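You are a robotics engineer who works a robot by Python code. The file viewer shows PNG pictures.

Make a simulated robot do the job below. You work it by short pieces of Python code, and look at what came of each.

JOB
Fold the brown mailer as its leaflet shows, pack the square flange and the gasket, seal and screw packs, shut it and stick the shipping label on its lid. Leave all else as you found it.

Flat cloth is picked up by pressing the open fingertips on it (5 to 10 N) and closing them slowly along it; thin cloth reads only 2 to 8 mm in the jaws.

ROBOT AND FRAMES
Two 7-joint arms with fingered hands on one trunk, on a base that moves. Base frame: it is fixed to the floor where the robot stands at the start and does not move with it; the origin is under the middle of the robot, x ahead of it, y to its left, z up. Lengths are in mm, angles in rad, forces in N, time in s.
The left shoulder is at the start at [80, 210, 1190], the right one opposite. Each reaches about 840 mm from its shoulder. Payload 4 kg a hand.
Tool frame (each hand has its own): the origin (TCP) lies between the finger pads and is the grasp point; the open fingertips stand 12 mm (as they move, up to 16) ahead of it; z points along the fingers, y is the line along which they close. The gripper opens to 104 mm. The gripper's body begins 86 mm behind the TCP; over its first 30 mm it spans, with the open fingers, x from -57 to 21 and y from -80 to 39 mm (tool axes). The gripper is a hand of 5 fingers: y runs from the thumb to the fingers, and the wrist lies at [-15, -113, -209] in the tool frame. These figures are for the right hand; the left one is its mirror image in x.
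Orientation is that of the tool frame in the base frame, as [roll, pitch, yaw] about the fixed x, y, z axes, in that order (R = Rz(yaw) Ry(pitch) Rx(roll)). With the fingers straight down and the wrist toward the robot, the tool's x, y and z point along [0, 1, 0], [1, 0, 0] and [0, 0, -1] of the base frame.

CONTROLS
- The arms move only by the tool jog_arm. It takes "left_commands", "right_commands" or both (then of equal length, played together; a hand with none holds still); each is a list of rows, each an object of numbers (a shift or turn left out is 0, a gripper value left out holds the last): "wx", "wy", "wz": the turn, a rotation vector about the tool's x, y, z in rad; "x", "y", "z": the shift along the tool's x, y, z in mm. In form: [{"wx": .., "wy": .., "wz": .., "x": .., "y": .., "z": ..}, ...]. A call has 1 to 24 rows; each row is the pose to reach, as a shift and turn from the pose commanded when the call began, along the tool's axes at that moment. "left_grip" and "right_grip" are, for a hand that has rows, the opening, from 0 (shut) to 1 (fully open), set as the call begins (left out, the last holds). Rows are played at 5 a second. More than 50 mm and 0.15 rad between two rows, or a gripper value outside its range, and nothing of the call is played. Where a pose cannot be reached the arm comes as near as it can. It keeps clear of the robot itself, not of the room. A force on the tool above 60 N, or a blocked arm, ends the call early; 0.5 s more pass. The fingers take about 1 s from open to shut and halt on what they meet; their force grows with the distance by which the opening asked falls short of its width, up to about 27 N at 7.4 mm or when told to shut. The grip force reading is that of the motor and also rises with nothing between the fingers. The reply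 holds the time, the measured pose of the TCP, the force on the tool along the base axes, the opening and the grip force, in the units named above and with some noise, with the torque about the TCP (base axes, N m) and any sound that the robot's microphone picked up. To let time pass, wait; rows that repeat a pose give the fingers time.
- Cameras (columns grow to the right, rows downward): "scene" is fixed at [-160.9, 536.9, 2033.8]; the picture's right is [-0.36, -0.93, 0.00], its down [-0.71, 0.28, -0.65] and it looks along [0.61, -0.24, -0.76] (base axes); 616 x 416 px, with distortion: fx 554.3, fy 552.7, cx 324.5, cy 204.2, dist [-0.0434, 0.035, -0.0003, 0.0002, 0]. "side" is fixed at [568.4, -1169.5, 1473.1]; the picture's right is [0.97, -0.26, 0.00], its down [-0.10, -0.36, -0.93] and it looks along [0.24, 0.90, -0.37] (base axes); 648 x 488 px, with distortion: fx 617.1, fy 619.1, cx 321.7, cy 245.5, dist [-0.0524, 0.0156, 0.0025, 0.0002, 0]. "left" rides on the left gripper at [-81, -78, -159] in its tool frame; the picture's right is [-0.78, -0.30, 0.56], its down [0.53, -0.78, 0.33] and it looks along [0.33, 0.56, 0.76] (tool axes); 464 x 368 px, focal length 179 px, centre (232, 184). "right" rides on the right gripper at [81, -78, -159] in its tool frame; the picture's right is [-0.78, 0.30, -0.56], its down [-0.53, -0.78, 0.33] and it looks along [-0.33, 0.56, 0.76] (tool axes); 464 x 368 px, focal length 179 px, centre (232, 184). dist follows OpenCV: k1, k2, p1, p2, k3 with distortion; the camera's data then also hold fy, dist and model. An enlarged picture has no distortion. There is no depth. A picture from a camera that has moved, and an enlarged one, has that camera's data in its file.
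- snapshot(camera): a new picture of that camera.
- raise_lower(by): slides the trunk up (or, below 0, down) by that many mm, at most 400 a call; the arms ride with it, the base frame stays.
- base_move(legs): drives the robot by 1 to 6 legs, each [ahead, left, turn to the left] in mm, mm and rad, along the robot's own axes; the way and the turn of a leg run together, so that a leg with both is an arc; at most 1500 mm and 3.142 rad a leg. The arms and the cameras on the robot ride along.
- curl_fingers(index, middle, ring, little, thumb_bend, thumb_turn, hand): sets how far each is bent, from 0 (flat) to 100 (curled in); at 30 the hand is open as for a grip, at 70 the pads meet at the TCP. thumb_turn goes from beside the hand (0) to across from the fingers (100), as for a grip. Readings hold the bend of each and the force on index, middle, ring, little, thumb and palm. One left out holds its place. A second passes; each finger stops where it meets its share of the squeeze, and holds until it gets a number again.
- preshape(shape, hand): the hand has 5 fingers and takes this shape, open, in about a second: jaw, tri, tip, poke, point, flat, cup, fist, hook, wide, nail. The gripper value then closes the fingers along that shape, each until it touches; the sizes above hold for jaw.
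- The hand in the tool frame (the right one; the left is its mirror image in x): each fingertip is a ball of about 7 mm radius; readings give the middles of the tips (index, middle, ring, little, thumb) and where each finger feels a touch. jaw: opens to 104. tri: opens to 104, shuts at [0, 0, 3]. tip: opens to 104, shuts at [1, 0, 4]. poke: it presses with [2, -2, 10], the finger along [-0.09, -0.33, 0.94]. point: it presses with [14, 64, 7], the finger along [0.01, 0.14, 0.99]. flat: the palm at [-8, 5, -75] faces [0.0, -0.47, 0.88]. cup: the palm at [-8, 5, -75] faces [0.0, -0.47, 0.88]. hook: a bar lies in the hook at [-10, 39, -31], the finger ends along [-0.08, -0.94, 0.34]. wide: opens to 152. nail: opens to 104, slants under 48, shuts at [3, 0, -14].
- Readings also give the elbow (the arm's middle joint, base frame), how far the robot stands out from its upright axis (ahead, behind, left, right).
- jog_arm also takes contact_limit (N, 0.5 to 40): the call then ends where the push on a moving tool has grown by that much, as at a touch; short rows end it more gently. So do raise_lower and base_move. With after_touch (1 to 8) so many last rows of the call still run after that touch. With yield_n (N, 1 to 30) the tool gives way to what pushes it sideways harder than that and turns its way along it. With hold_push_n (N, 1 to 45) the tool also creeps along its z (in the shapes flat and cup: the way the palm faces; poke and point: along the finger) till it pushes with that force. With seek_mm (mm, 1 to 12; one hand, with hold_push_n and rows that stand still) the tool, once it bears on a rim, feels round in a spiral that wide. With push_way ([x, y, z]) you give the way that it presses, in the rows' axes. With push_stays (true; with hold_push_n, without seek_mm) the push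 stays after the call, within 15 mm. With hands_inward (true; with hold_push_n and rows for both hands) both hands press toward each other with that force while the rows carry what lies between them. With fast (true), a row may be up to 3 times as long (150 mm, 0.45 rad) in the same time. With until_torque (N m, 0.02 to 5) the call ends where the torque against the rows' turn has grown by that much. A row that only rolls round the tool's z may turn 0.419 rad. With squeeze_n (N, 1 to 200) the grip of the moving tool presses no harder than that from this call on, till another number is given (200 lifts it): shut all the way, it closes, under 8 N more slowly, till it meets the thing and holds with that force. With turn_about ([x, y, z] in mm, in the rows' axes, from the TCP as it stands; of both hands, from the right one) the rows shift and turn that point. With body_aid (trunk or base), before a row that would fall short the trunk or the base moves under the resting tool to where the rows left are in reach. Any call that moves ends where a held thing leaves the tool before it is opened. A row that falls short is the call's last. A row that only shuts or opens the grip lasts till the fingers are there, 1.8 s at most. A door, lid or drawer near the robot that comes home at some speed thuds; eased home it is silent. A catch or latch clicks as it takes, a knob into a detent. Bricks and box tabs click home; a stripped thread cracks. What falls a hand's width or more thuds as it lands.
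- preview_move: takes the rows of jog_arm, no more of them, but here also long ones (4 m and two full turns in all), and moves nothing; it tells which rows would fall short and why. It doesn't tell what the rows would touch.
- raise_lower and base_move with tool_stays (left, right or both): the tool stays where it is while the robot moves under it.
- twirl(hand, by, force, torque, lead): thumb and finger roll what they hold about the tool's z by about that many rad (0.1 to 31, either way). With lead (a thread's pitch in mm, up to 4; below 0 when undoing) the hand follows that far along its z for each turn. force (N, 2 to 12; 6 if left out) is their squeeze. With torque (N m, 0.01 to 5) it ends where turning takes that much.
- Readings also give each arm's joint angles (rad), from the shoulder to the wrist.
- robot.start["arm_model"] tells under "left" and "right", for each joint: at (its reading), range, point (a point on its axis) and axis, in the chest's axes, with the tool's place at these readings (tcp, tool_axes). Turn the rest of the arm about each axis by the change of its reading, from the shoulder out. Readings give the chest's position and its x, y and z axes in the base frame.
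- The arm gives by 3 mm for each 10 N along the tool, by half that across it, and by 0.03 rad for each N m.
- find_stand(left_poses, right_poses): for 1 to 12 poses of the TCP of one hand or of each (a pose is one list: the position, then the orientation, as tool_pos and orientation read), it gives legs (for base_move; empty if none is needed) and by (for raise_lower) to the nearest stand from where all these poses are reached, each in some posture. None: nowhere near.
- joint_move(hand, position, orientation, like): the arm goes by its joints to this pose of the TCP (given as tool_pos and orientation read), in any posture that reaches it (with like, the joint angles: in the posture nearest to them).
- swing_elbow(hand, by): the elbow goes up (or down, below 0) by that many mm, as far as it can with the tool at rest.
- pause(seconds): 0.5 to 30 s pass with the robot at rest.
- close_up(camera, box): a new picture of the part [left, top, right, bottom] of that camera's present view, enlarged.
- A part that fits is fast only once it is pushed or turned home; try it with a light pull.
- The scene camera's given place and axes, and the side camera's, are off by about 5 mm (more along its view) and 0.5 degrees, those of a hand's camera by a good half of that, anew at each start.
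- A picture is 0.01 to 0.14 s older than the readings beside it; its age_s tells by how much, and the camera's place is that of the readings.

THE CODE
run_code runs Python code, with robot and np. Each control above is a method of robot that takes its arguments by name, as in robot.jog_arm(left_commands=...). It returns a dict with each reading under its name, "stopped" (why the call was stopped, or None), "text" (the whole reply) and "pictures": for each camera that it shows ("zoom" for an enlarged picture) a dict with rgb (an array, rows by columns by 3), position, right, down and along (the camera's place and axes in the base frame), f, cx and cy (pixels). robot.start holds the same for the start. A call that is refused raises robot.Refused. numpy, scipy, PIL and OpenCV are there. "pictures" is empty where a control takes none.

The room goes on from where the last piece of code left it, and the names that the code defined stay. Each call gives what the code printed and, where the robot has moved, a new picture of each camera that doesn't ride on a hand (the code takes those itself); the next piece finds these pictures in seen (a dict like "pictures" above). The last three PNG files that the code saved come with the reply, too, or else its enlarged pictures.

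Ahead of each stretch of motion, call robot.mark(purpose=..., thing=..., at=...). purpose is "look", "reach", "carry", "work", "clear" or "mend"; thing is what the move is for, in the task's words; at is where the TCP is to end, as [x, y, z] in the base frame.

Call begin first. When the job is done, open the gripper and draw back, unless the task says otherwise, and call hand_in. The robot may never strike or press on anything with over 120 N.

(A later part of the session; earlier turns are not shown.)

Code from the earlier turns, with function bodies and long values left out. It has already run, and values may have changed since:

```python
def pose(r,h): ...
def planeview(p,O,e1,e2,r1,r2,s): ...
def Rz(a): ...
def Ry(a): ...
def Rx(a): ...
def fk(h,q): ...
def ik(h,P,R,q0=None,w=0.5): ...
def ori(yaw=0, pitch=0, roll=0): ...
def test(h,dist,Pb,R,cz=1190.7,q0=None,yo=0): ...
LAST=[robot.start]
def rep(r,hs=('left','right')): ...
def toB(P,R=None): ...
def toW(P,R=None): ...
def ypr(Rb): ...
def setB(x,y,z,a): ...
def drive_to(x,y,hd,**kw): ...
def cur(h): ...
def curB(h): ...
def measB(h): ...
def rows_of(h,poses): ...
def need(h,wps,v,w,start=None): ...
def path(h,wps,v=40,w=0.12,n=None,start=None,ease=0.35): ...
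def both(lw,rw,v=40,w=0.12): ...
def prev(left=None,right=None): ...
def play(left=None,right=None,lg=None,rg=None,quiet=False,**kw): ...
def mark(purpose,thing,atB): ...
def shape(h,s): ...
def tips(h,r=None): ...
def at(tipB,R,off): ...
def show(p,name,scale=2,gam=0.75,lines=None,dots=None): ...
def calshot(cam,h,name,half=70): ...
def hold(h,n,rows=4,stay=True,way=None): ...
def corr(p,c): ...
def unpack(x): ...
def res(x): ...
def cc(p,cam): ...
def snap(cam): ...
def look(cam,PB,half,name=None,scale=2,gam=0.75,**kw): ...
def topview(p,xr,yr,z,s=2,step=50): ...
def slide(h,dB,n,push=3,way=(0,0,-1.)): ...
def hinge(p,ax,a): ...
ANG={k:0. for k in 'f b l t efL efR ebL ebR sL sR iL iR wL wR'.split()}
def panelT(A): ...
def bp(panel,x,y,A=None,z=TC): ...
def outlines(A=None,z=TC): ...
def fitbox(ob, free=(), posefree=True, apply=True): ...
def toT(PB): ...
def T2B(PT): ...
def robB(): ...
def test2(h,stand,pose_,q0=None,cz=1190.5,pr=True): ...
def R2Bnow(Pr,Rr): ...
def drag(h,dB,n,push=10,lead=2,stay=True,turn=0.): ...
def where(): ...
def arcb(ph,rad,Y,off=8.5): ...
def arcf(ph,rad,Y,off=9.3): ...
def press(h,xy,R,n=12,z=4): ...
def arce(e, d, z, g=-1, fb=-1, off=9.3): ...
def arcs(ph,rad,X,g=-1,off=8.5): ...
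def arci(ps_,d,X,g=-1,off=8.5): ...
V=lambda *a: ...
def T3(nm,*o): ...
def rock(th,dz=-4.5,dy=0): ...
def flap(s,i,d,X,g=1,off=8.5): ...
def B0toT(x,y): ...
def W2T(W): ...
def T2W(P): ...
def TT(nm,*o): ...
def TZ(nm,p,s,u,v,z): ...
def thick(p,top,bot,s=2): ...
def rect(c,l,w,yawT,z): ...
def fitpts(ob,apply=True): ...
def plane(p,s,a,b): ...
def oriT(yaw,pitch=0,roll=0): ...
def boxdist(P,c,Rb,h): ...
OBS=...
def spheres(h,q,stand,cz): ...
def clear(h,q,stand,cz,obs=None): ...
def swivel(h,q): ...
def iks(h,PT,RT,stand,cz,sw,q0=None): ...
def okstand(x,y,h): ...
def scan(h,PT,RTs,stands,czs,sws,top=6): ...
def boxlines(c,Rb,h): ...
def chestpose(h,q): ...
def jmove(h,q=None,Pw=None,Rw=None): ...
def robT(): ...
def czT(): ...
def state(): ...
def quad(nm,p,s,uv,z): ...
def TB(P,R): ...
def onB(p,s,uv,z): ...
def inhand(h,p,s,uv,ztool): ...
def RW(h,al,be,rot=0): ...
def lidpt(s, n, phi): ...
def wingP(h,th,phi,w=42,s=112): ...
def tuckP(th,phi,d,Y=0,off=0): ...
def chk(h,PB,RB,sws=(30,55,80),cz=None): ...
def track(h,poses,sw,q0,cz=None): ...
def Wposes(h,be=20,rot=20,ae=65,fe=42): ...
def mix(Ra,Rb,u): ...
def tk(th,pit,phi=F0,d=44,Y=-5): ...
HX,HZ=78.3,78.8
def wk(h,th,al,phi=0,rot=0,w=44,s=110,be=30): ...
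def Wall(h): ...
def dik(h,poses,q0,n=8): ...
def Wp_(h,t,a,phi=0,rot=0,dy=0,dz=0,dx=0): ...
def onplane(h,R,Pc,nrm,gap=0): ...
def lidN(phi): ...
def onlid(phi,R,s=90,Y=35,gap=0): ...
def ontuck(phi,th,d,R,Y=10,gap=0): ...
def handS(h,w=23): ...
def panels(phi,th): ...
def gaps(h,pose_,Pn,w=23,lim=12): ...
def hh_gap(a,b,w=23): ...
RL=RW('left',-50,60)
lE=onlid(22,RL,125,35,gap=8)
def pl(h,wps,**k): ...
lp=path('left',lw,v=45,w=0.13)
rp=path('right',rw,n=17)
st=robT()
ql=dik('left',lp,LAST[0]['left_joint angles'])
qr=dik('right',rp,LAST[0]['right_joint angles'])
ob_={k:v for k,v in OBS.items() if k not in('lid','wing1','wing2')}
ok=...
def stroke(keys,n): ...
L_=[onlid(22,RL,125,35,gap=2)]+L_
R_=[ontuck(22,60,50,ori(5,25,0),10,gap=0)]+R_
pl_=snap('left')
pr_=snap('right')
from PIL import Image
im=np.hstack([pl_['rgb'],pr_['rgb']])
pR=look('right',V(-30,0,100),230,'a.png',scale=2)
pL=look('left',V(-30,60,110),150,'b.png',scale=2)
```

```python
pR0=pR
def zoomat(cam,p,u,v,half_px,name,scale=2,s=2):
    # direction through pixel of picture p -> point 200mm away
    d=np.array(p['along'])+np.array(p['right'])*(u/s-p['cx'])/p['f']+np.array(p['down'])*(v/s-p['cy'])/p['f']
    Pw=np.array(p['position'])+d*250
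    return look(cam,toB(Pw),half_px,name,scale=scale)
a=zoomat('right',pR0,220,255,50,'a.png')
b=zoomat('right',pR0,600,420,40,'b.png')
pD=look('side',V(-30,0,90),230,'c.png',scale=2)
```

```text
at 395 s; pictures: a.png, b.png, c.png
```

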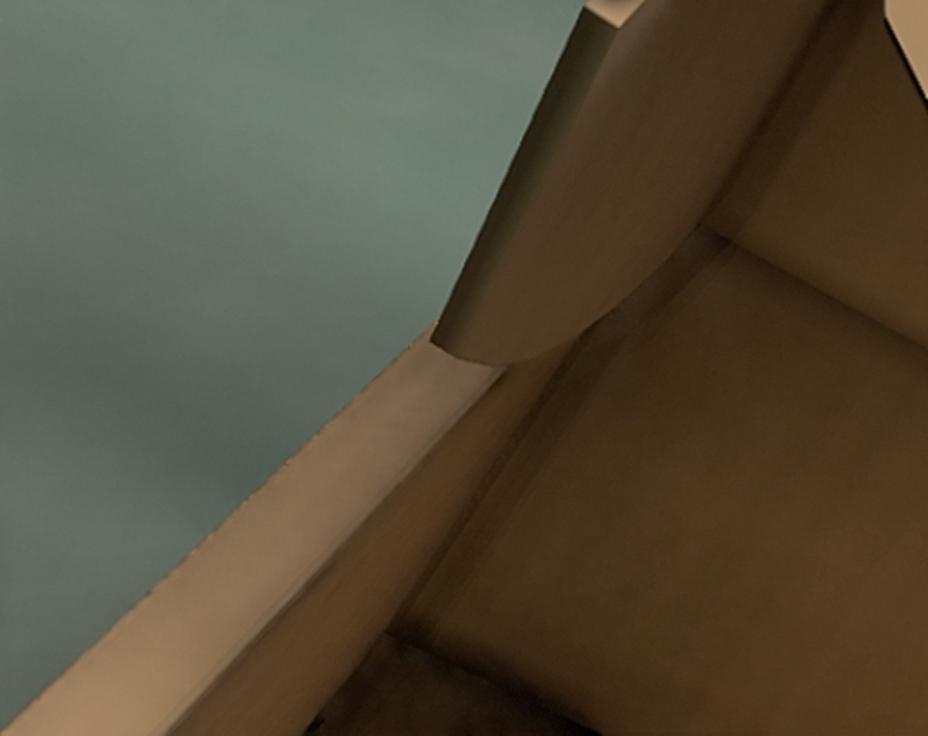

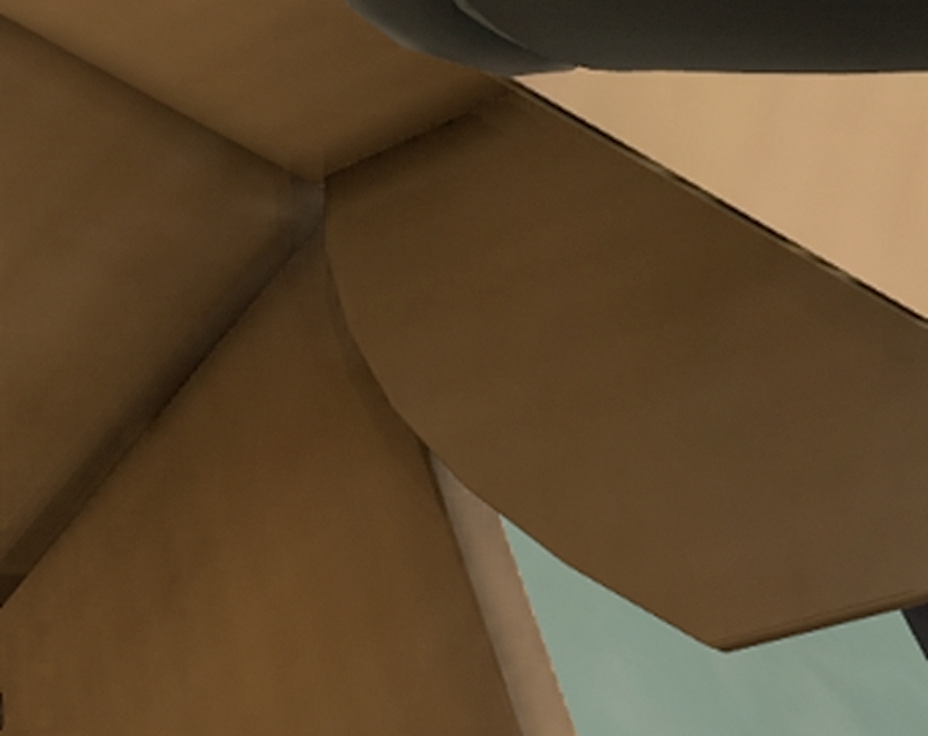

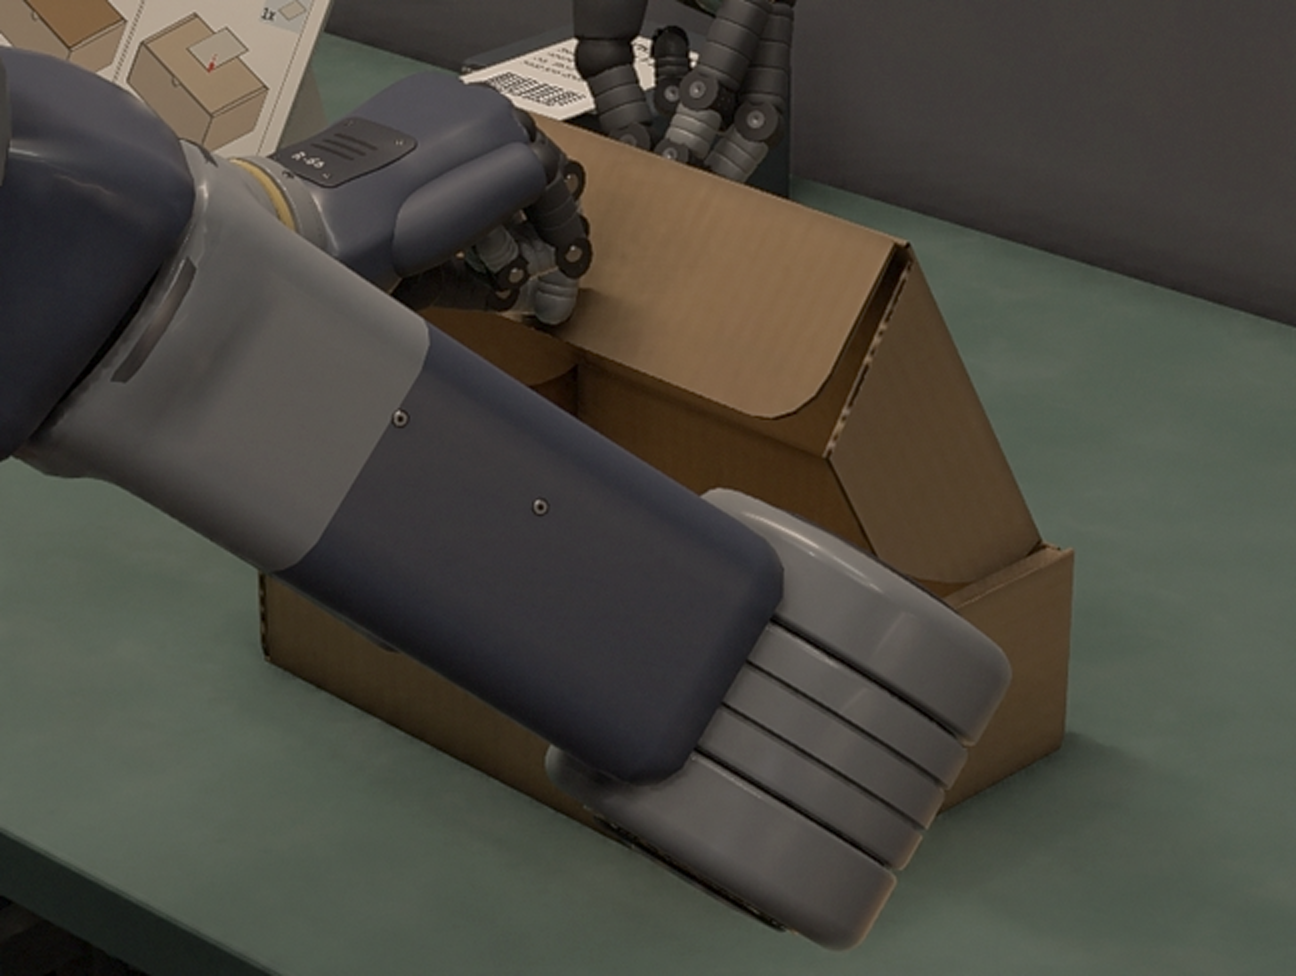

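```python
pS=look('scene',V(-30,0,90),230,'a.png',scale=2)
ob=[(pD,2,(-80,126.3,1),265,660),(pD,2,(80,-126.3,80),1074,550),(pD,2,(80,-126.3,1),1063,745),
    (pR0,2,(-80,126.3,80),52,398),(pR0,2,(-80,-126.3,80),672,630),(pR0,2,(-80,-126.3,1),563,728)]
fitpts(ob,apply=False);fitpts(ob[:3],apply=False);fitpts(ob[3:],apply=False)
```

```text
shift [-23.7   3.6] turn 5.06 [1.1 2.2 0.8 2.6 3.  3.3]
shift [-24.9   1.4] turn 4.90 [0.1 0.8 0.8]
shift [-23.7   3.8] turn 5.13 [2.1 3.4 3.2]
at 395 s; pictures: a.png
```

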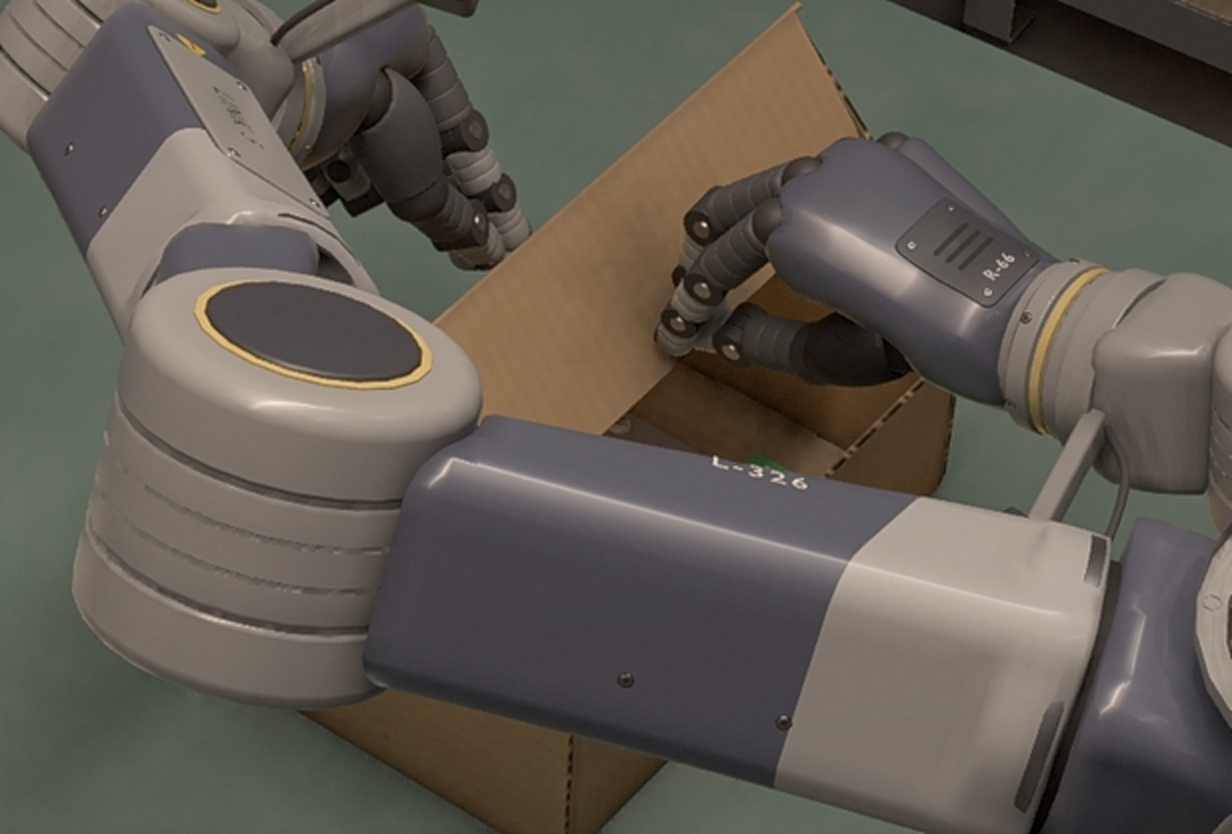

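```python
ob2=ob[:3]*2+[(pS,2,(-80,-126.3,1),938,487)]*2+ob[3:]
fitpts(ob2,apply=True)
def tri(*o):
    A=np.zeros((3,3));b=np.zeros(3)
    for p,s,u,v in o:
        d=np.array(p['along'])+np.array(p['right'])*(u/s-p['cx'])/p['f']+np.array(p['down'])*(v/s-p['cy'])/p['f'];d/=np.linalg.norm(d)
        M=np.eye(3)-np.outer(d,d);A+=M;b+=M@np.array(p['position'])
    return toB(np.linalg.solve(A,b))
c=tri((pS,2,799,4),(pD,2,908,245));print('lid TR',c.round(1),'phi %.1f'%np.degrees(np.arctan2(HX-c[0],c[2]-HZ)))
c=tri((pR0,2,383,33),(pL,2,396,633));print('lid TL',c.round(1),'phi %.1f'%np.degrees(np.arctan2(HX-c[0],c[2]-HZ)))
print('wingL corner',tri((pR0,2,250,178),(pL,2,596,705)).round(1))
print('wingR corner',tri((pR0,2,733,415),(pD,2,830,455)).round(1), tri((pR0,2,647,468),(pD,2,880,562)).round(1))
for h in ('left','right'):
    P,R=measB(h);print(h,P.round(1),np.round(ypr(R),1),curB(h)[0].round(1))
ANG.update(l=28,t=100,wL=82,wR=86)
pR=look('right',V(0,0,100),230,'a.png',scale=2,lines=outlines(ANG))
pD2=look('side',V(0,0,100),200,'b.png',scale=2,lines=outlines(ANG))
```

```text
shift [-23.7   3.3] turn 5.00 [1.  2.  0.6 1.  2.  0.6 0.3 0.3 3.  2.7 3.6]
lid TR [  -1.3 -116.1  212.5] phi 30.8
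lid TL [ -1.  114.1 213.7] phi 30.5
wingL corner [-43.9 119.7 152.9]
wingR corner [ -37.5 -119.2  158.8] [ -15.6 -121.   105.6]
left [ 35.8  31.1 182.6] [-54.4   0.2 -30. ] [ 32.3  26.4 179.9]
right [-51.7  11.7 171.8] [-0.1 43.2  0.3] [-49.1  12.2 169.4]
at 395 s; pictures: a.png, b.png
```

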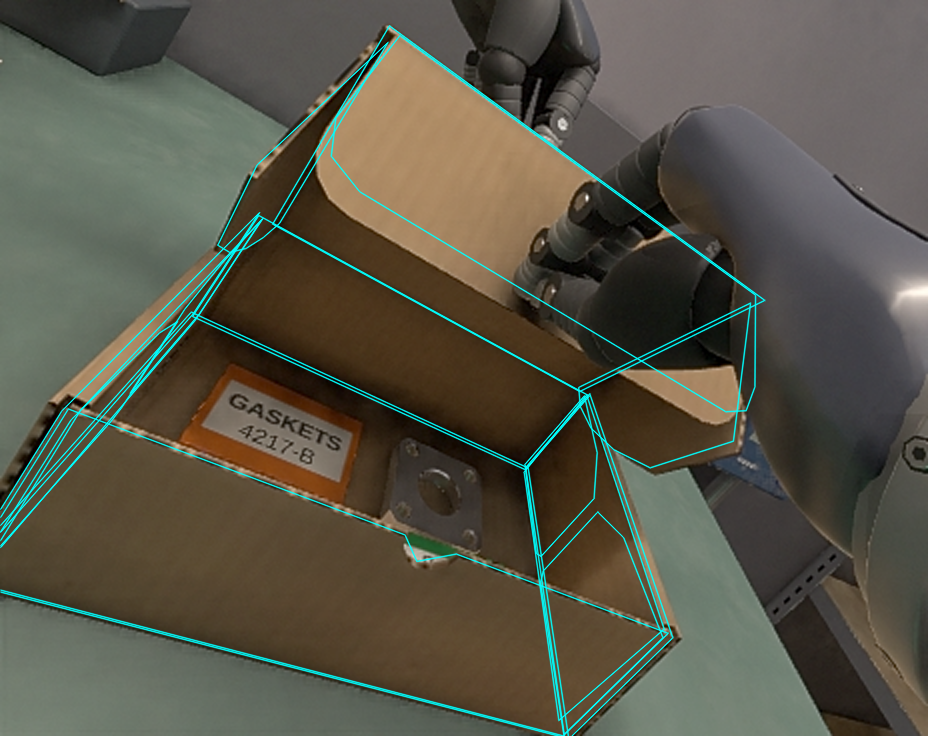

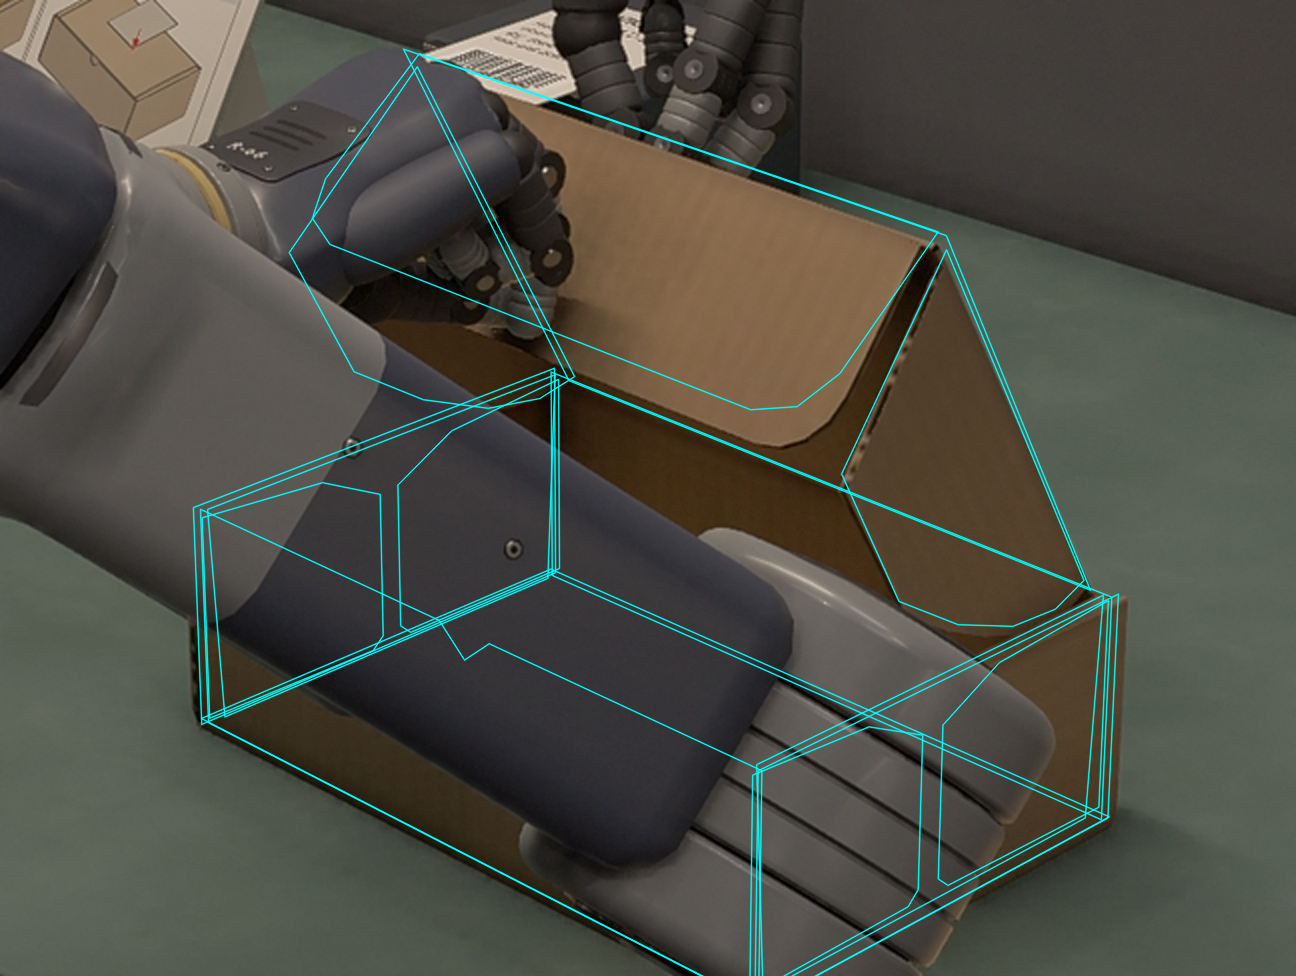

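```python
A=dict(ANG);A.update(l=0,wL=90,wR=90)
o=outlines(A);print(type(o),len(o))
for e in (o.items() if isinstance(o,dict) else enumerate(o)):
    k,v=e;v=np.array(v);v=np.array([toB(x) for x in v]) if v[:,2].mean()>600 else v
    if v[:,2].max()>150 and abs(v[:,1]).min()>100 and len(v)>5 and v[:,1].min()>0: print(k,np.c_[v[:,2]-HZ,HX-v[:,0],v[:,1]].round(1));WP=np.c_[v[:,2]-HZ,HX-v[:,0]]
for phi in (22,26,31,35,40,45,50,55):
    print(phi,[tuple(np.round(lidpt(s,n,phi),0)) for s,n in WP if n>1])
ANG.update(l=31,t=108,wL=85,wR=85)
b=look('side',V(30,-120,100),55,'a.png',scale=2)
a=look('left',V(30,118,85),55,'b.png',scale=2)
a=look('right',V(30,118,85),30,'c.png',scale=2,gam=0.6)
```

```text
<class 'list'> 15
9 [[  1.5  -0.7 111.7]
 [  4.5  14.3 111.7]
 [ 16.5  32.3 111.7]
 [ 38.5  51.3 111.7]
 [ 67.5  67.9 111.7]
 [123.   67.9 111.7]
 [147.5   0.3 111.7]]
22 [(np.float64(63.0), np.float64(78.0)), (np.float64(42.0), np.float64(82.0)), (np.float64(16.0), np.float64(95.0)), (np.float64(-10.0), np.float64(116.0)), (np.float64(-31.0), np.float64(167.0))]
26 [(np.float64(63.0), np.float64(77.0)), (np.float64(42.0), np.float64(79.0)), (np.float64(15.0), np.float64(91.0)), (np.float64(-12.0), np.float64(110.0)), (np.float64(-37.0), np.float64(160.0))]
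31 [(np.float64(64.0), np.float64(75.0)), (np.float64(42.0), np.float64(76.0)), (np.float64(14.0), np.float64(85.0)), (np.float64(-15.0), np.float64(102.0)), (np.float64(-43.0), np.float64(149.0))]
35 [(np.float64(64.0), np.float64(74.0)), (np.float64(42.0), np.float64(74.0)), (np.float64(14.0), np.float64(81.0)), (np.float64(-16.0), np.float64(95.0)), (np.float64(-48.0), np.float64(141.0))]
40 [(np.float64(64.0), np.float64(73.0)), (np.float64(43.0), np.float64(71.0)), (np.float64(14.0), np.float64(75.0)), (np.float64(-17.0), np.float64(87.0)), (np.float64(-53.0), np.float64(129.0))]
45 [(np.float64(65.0), np.float64(72.0)), (np.float64(44.0), np.float64(68.0)), (np.float64(15.0), np.float64(70.0)), (np.float64(-17.0), np.float64(79.0)), (np.float64(-57.0), np.float64(118.0))]
50 [(np.float64(66.0), np.float64(71.0)), (np.float64(45.0), np.float64(65.0)), (np.float64(16.0), np.float64(64.0)), (np.float64(-17.0), np.float64(70.0)), (np.float64(-60.0), np.float64(106.0))]
55 [(np.float64(66.0), np.float64(70.0)), (np.float64(46.0), np.float64(62.0)), (np.float64(17.0), np.float64(59.0)), (np.float64(-16.0), np.float64(62.0)), (np.float64(-61.0), np.float64(94.0))]
at 395 s; pictures: a.png, b.png, c.png
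```

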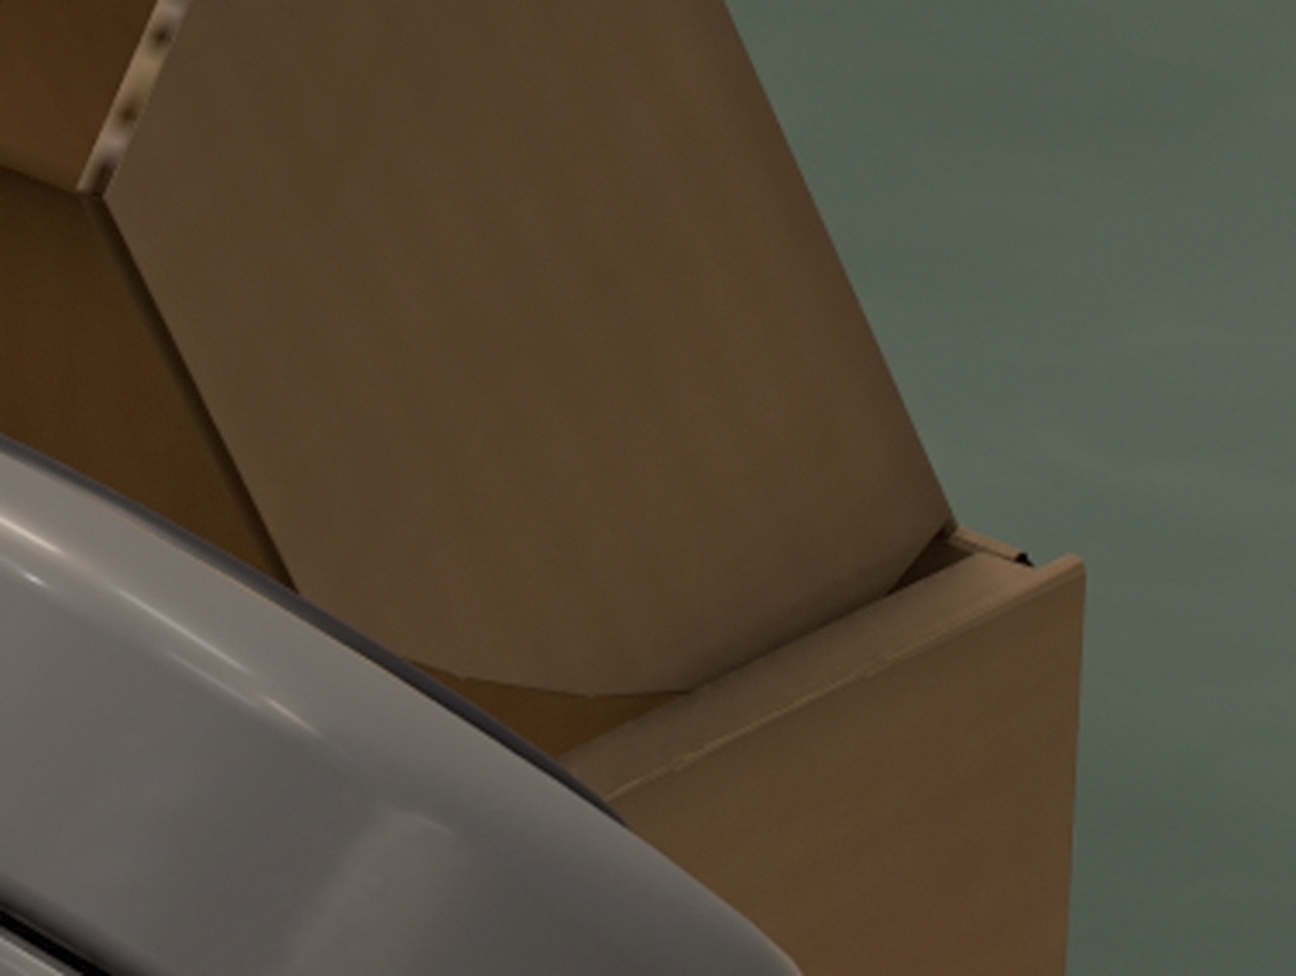

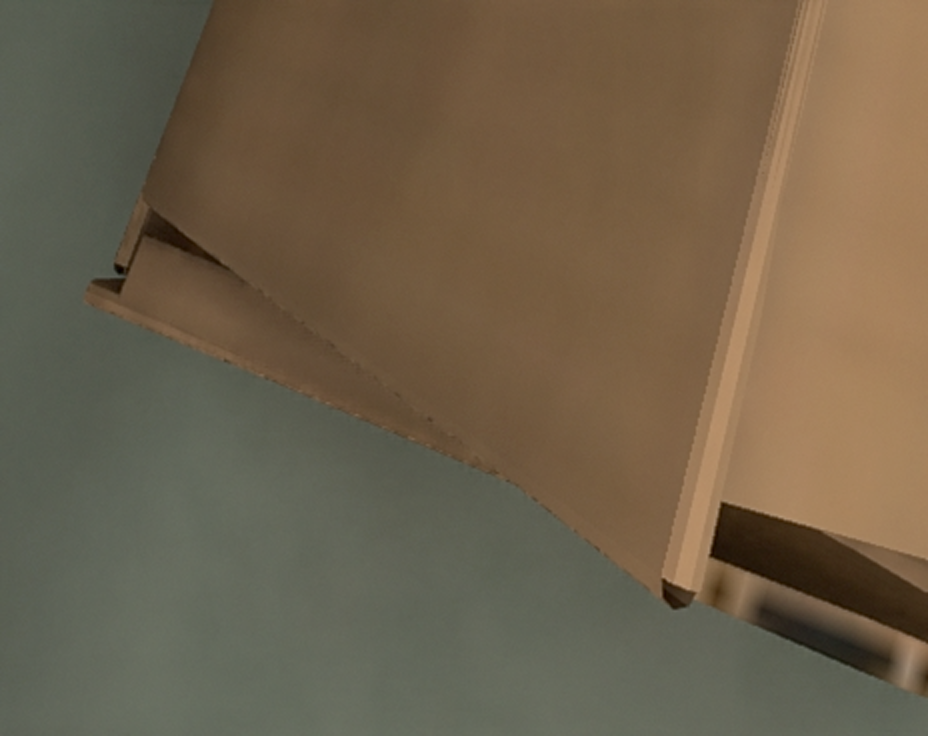

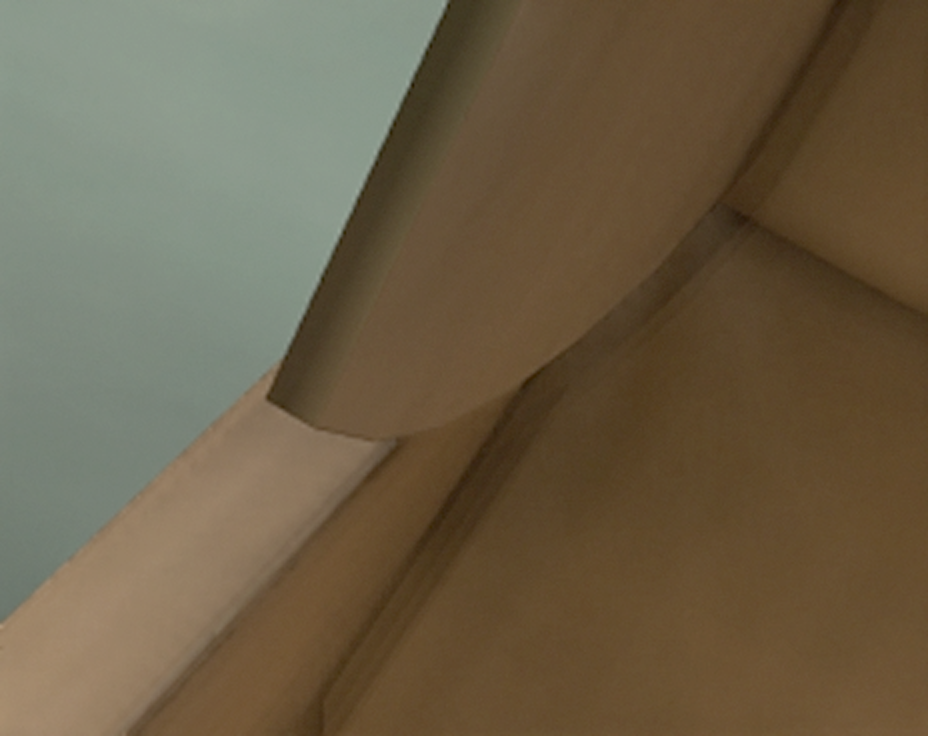

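```python
r=robot.snapshot(camera='left');print(r['text'][:2500])
```

```text
taken
at 395 s; pictures: none, as the robot has not moved
```

```python
RL=curB('left')[1]
def stroke(keys,n):
    K=np.array(keys,float);u=np.linspace(0,len(K)-1,n+1)[1:];L=[];R_=[]
    for x in u:
        phi,th,d,pit,s,g=[np.interp(x,np.arange(len(K)),K[:,j]) for j in range(K.shape[1])]
        L.append(onlid(phi,RL,s,32,gap=g));R_.append(ontuck(phi,th,d,ori(0,pit,0),11,gap=-2))
    return L,R_
for s in (108,112,116): print(s,onlid(31,RL,s,32,-4)[0].round(1))
for th,d in ((108,55),(108,60),(110,60),(112,58),(108,65)): print(th,d,ontuck(31,th,d,ori(0,43,0),11,-2)[0].round(1))
print(curB('left')[0].round(1),curB('right')[0].round(1))
```

```text
108 [ 31.7  30.4 175.7]
112 [ 29.6  30.4 179.1]
116 [ 27.5  30.4 182.6]
108 55 [-48.6  11.  174. ]
108 60 [-51.8  11.  170.2]
110 60 [-50.6  11.  168.5]
112 58 [-48.1  11.  168.4]
108 65 [-55.1  11.  166.4]
[ 32.3  26.4 179.9] [-49.1  12.2 169.4]
at 395 s; pictures: none, as the robot has not moved
```

```python
def stroke(keys,n):
    K=np.array(keys,float);u=np.linspace(0,len(K)-1,n+1)[1:];L=[];R_=[]
    for x in u:
        phi,th,d,pit,s,g=[np.interp(x,np.arange(len(K)),K[:,j]) for j in range(K.shape[1])]
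        L.append(onlid(phi,RL,s,28,gap=g));R_.append(ontuck(phi,th,d,ori(0,pit,0),12,gap=-2))
    return L,R_
L_,R_=stroke([(31,111,59,43,111.5,-1.6),(36,107,56,47,107,-2),(42,102,52,51,104,-1)],8)
print(np.array([p[0] for p in L_]).round(0).tolist(),np.array([p[0] for p in R_]).round(0).tolist())
mark('work','lid of the mailer',L_[-1][0])
r=play(left=L_,right=R_,contact_limit=10)
ANG.update(l=42,t=102,wL=87,wR=87)
pR=look('right',V(0,0,100),230,'a.png',scale=2,lines=outlines(ANG))
pD=look('side',V(0,0,100),200,'b.png',scale=2,lines=outlines(ANG))
```

```text
[[30.0, 26.0, 178.0], [29.0, 26.0, 176.0], [27.0, 26.0, 174.0], [26.0, 26.0, 171.0], [24.0, 26.0, 169.0], [22.0, 26.0, 167.0], [21.0, 26.0, 165.0], [19.0, 26.0, 163.0]] [[-52.0, 12.0, 167.0], [-54.0, 12.0, 166.0], [-56.0, 12.0, 164.0], [-58.0, 12.0, 163.0], [-60.0, 12.0, 161.0], [-62.0, 12.0, 159.0], [-65.0, 12.0, 157.0], [-67.0, 12.0, 155.0]]
t 397.4 stopped: None
  left B [ 22.   28.  163.2] ypr [-54.8   0.  -30.1] F [ 1.3 -0.9  2.7] w 0.3 gf 23.5 ff [0.0, 0.0, 0.0, 0.1, 0.1, 0.0]
  right B [-67.2  11.  156.2] ypr [-0.1 50.8  0.2] F [-1.8 -0.2 -0.6] w 0.0 gf 26.7 ff [0.0, 0.0, 0.0, 0.0, 0.1, 0.0]
at 398 s; pictures: scene, side, a.png, b.png
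```

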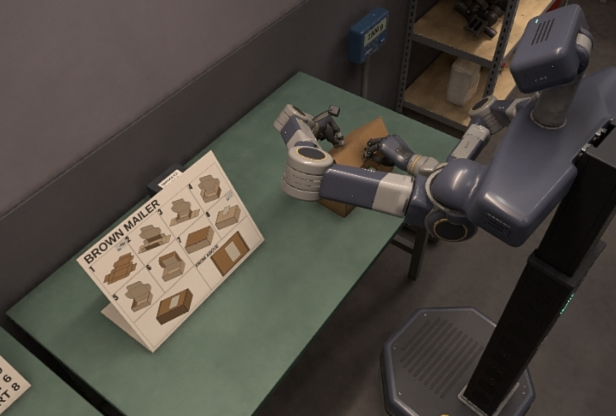

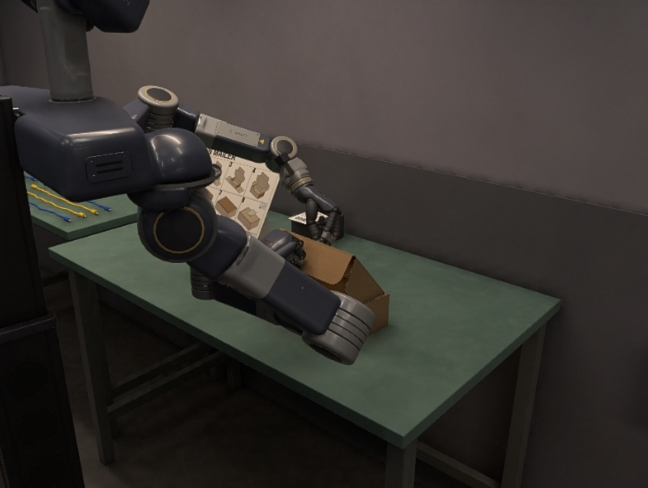

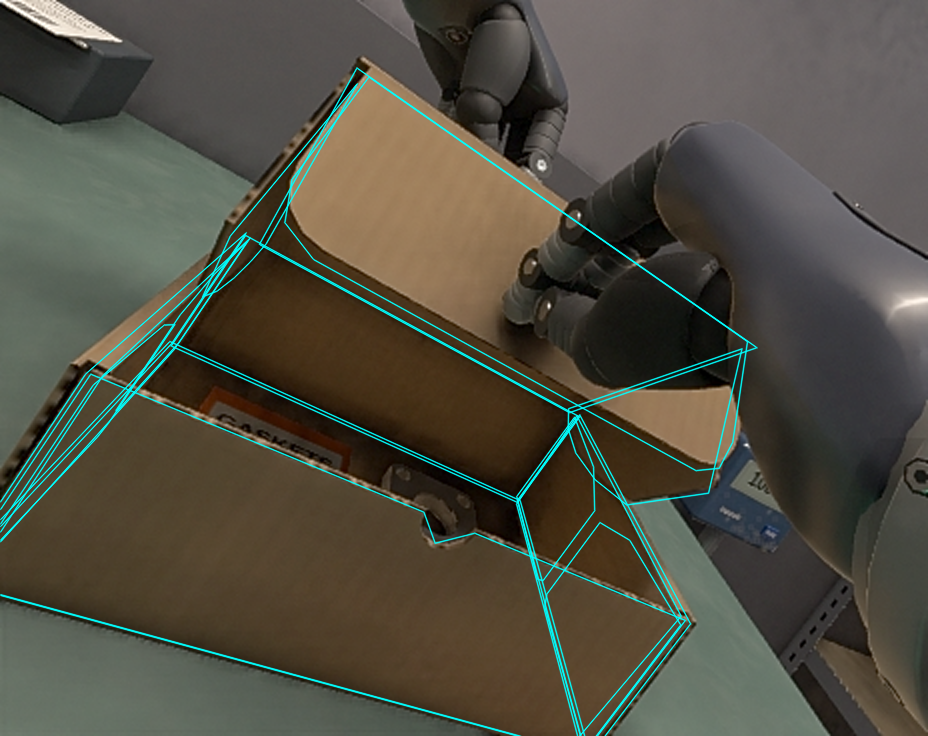

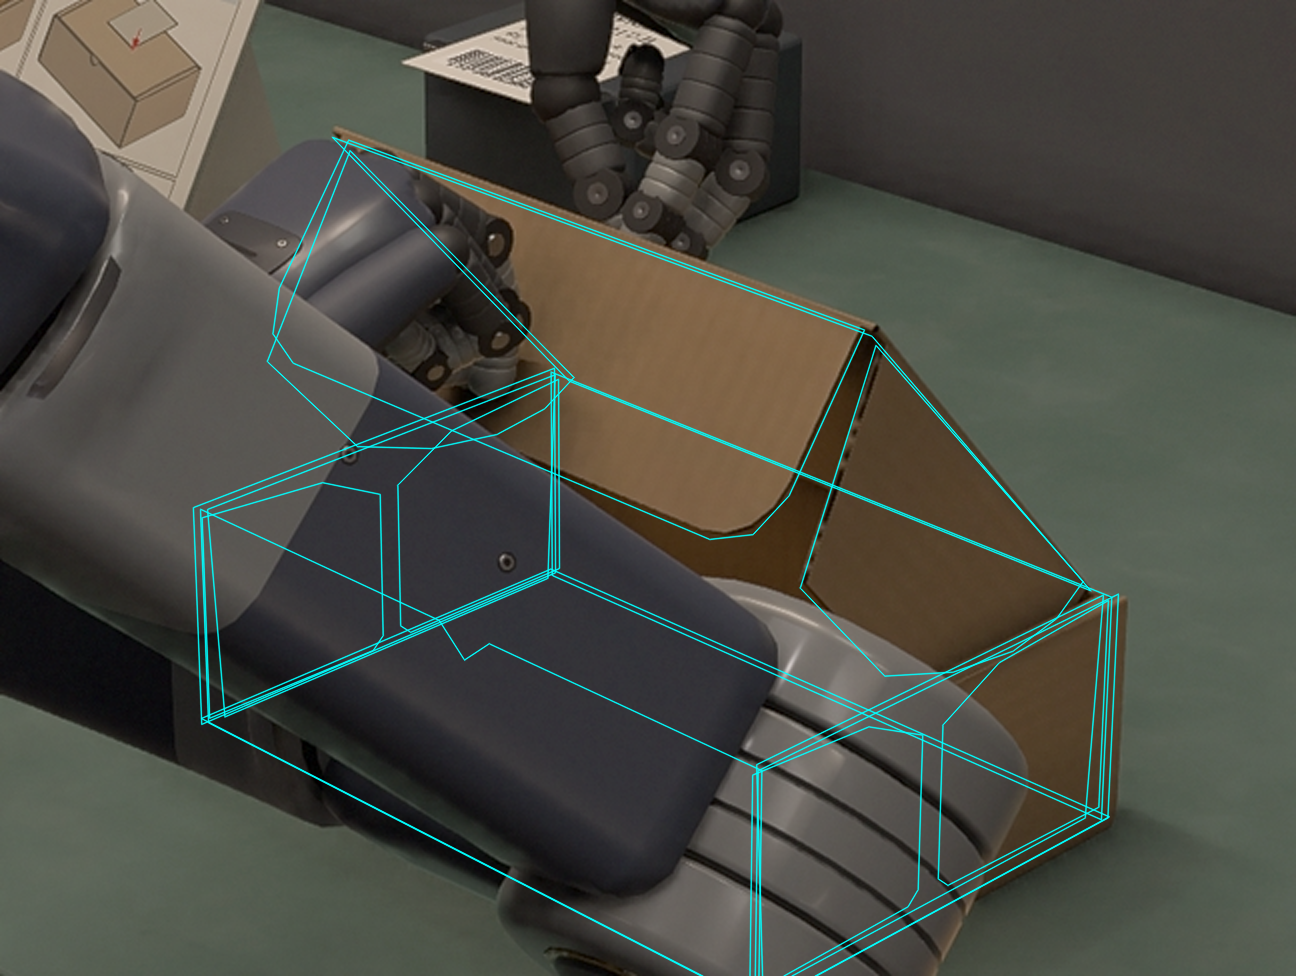

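```python
L_,R_=stroke([(42,102,52,51,104,-1),(50,105,49,56,106,-1.5),(58,110,44,60,108,-1.5)],10)
Lx,Rx=stroke([(58,110,44,60,108,-1.5),(64,110,37,60,110,-1.5),(71,105,29,60,112,-1.5)],8)
qr=dik('right',R_+Rx,LAST[0]['right_joint angles']);st=robT();ok=True
ob_={k:v for k,v in OBS.items() if k not in('lid','wing1','wing2')}
for i in (0,5,9,13,17):
    c={k:v for k,v in clear('right',qr[i,:7],st,czT(),ob_).items() if v<60};print(i,qr[i,7].round(),c)
    if any(v<15 for v in c.values()) and i<10: ok=False
for (phi,th),a,b in (((58,110),L_[-1],R_[-1]),((64,110),Lx[3],Rx[3]),((71,105),Lx[-1],Rx[-1])):
    print(phi,tuckP(th,phi,71).round(0),b[0].round(0),gaps('right',b,panels(phi,th),0,15),'hh %.0f'%hh_gap(a,b,0))
if ok:
    mark('work','lid of the mailer',L_[-1][0])
    r=play(left=L_,right=R_,contact_limit=10)
    ANG.update(l=57,t=111,wL=88,wR=88)
    pR=look('right',V(-50,0,100),200,'a.png',scale=2,lines=outlines(ANG))
    pL=look('left',V(-50,80,100),120,'b.png',scale=2)
    pD=look('side',V(0,0,100),200,'c.png',scale=2,lines=outlines(ANG))
```

```text
0 62.0 {}
5 63.0 {}
9 64.0 {}
13 64.0 {}
17 64.0 {}
58 [-68.   0.  91.] [-75.  12. 116.] {'tuck': (-3, 0)} hh 46
64 [-68.   0.  76.] [-78.  12. 107.] {'lid': (15, 1), 'tuck': (-3, 0), 'box': (13, 8)} hh 40
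71 [-73.   0.  58.] [-83.  12.  97.] {'lid': (10, 1), 'tuck': (-3, 0), 'box': (4, 8)} hh 36
t 400.0 stopped: None
  left B [ -4.1  28.3 145.6] ypr [-54.7   0.1 -30.2] F [ 2.8 -1.3  2.7] w 0.3 gf 27.0 ff [0.1, 0.0, 0.0, 0.0, 0.1, 0.1]
  right B [-76.8   9.8 118.1] ypr [-0.2 60.1  0.2] F [-1.9  0.7  0.4] w 0.0 gf 27.2 ff [0.0, 0.0, 0.0, 0.0, 0.0, 0.1]
at 401 s; pictures: scene, side, a.png, b.png, c.png
```

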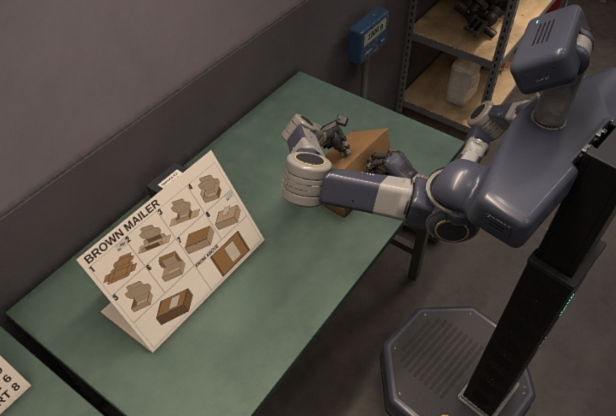

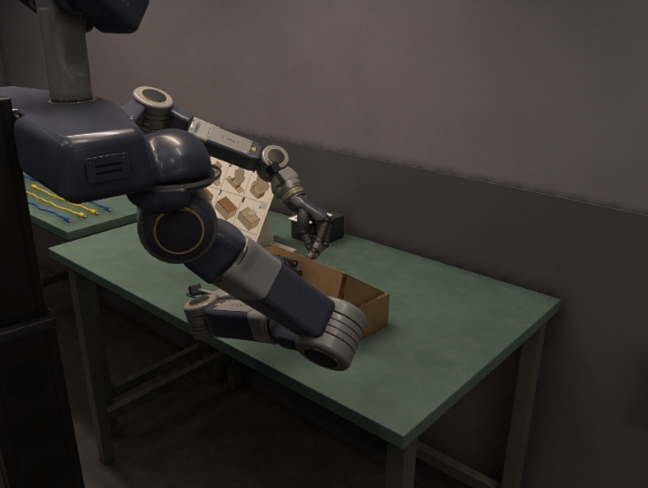

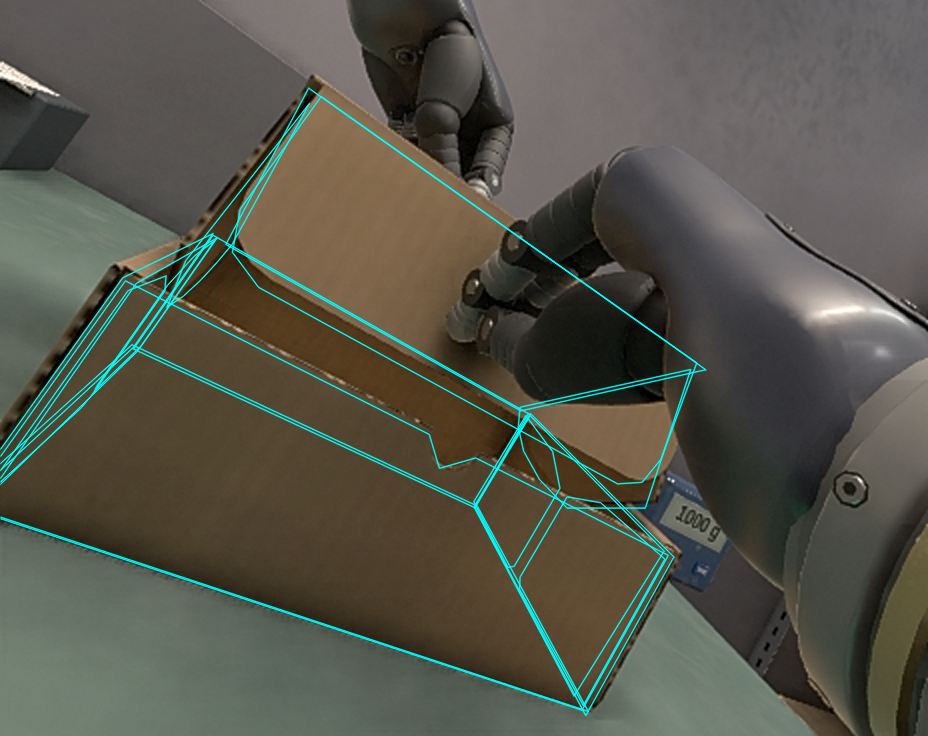

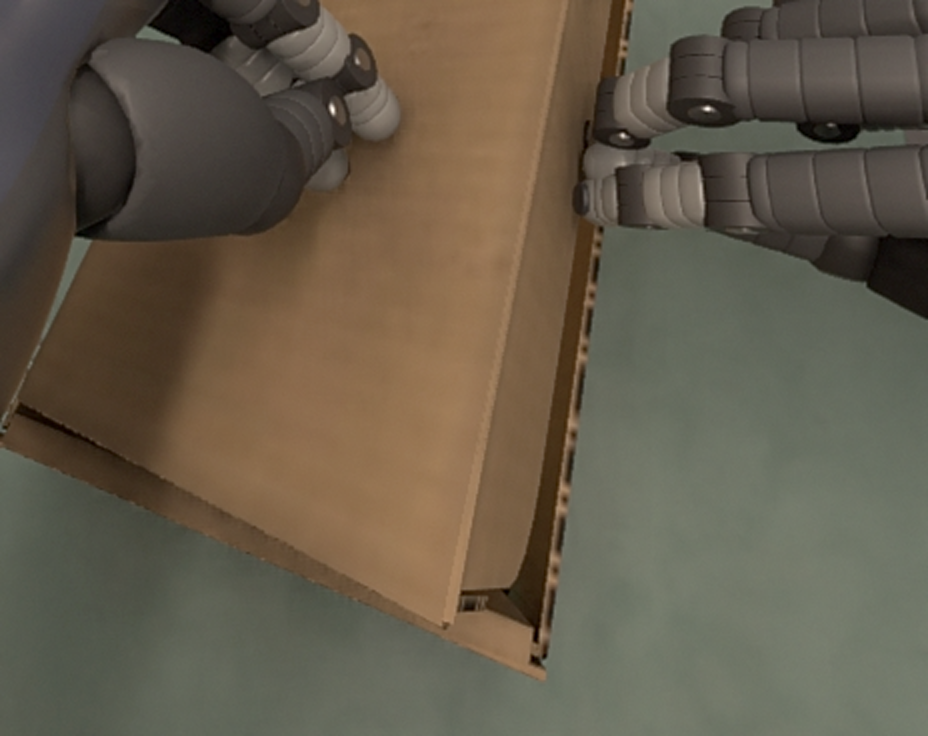

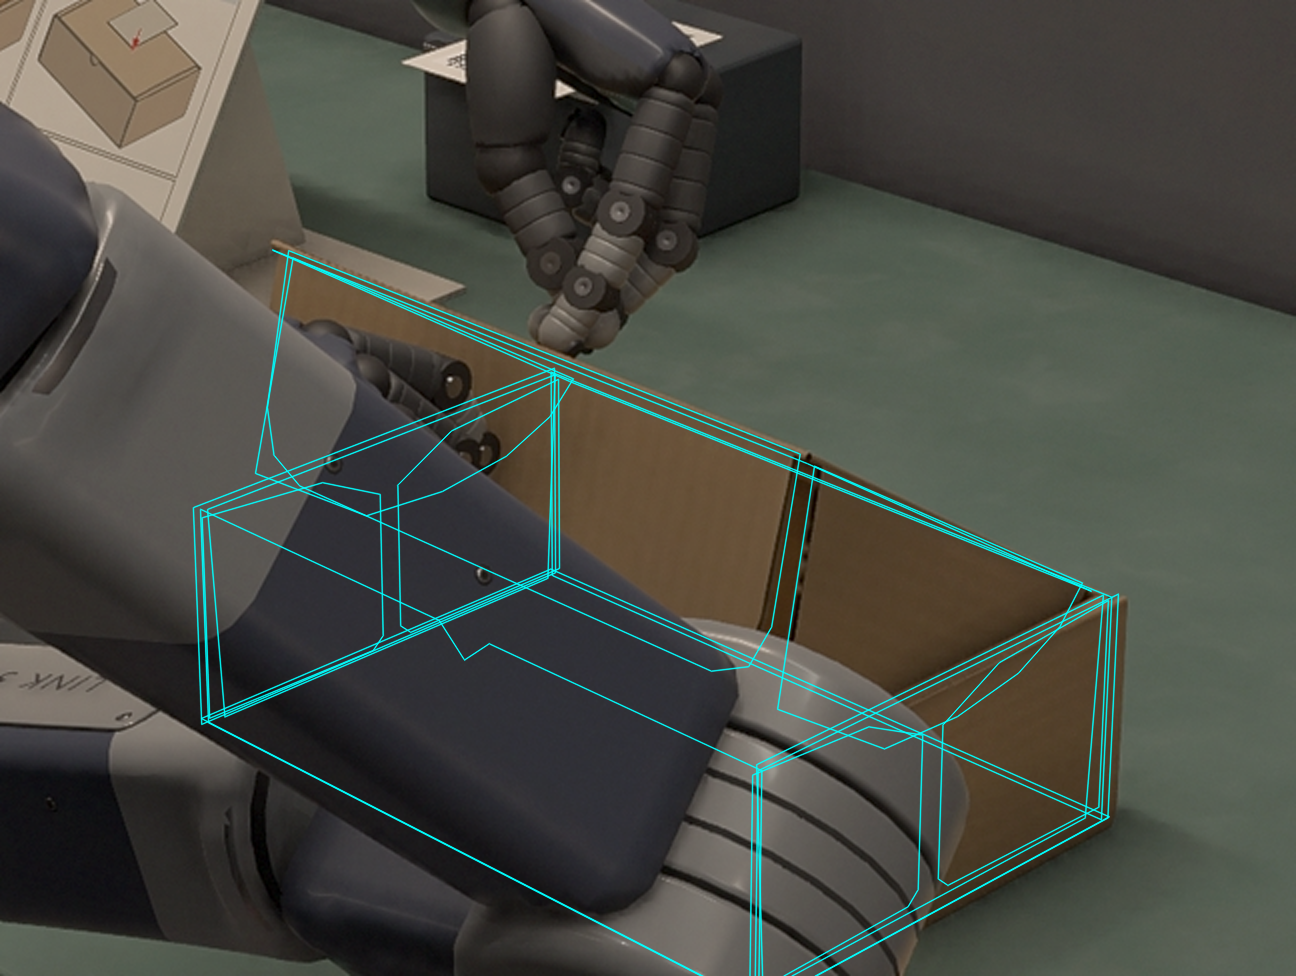

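```python
def ray(p,s,u,v,z):
    d=np.array(p['along'])+np.array(p['right'])*(u/s-p['cx'])/p['f']+np.array(p['down'])*(v/s-p['cy'])/p['f']
    o=np.array(p['position']);return toB(o+d*(800+z-o[2])/d[2])
print('cam',toB(np.array(pL['position'])).round())
print('tuck tip',ray(pL,2,545,465,96).round(1),ray(pL,2,570,320,96).round(1),' wall inner top',ray(pL,2,563,465,78).round(1),ray(pL,2,584,320,78).round(1))
print('lid corner',tri((pL,2,447,628),(pR,2,314,76)).round(1))
```

```text
cam [-43.  95. 325.]
tuck tip [-72.2  83.   96. ] [-73.2  47.3  96. ]  wall inner top [-79.2  80.6  78. ] [-79.6  42.3  78. ]
lid corner [-52.  114.3 166.3]
at 401 s; pictures: none, as the robot has not moved
```

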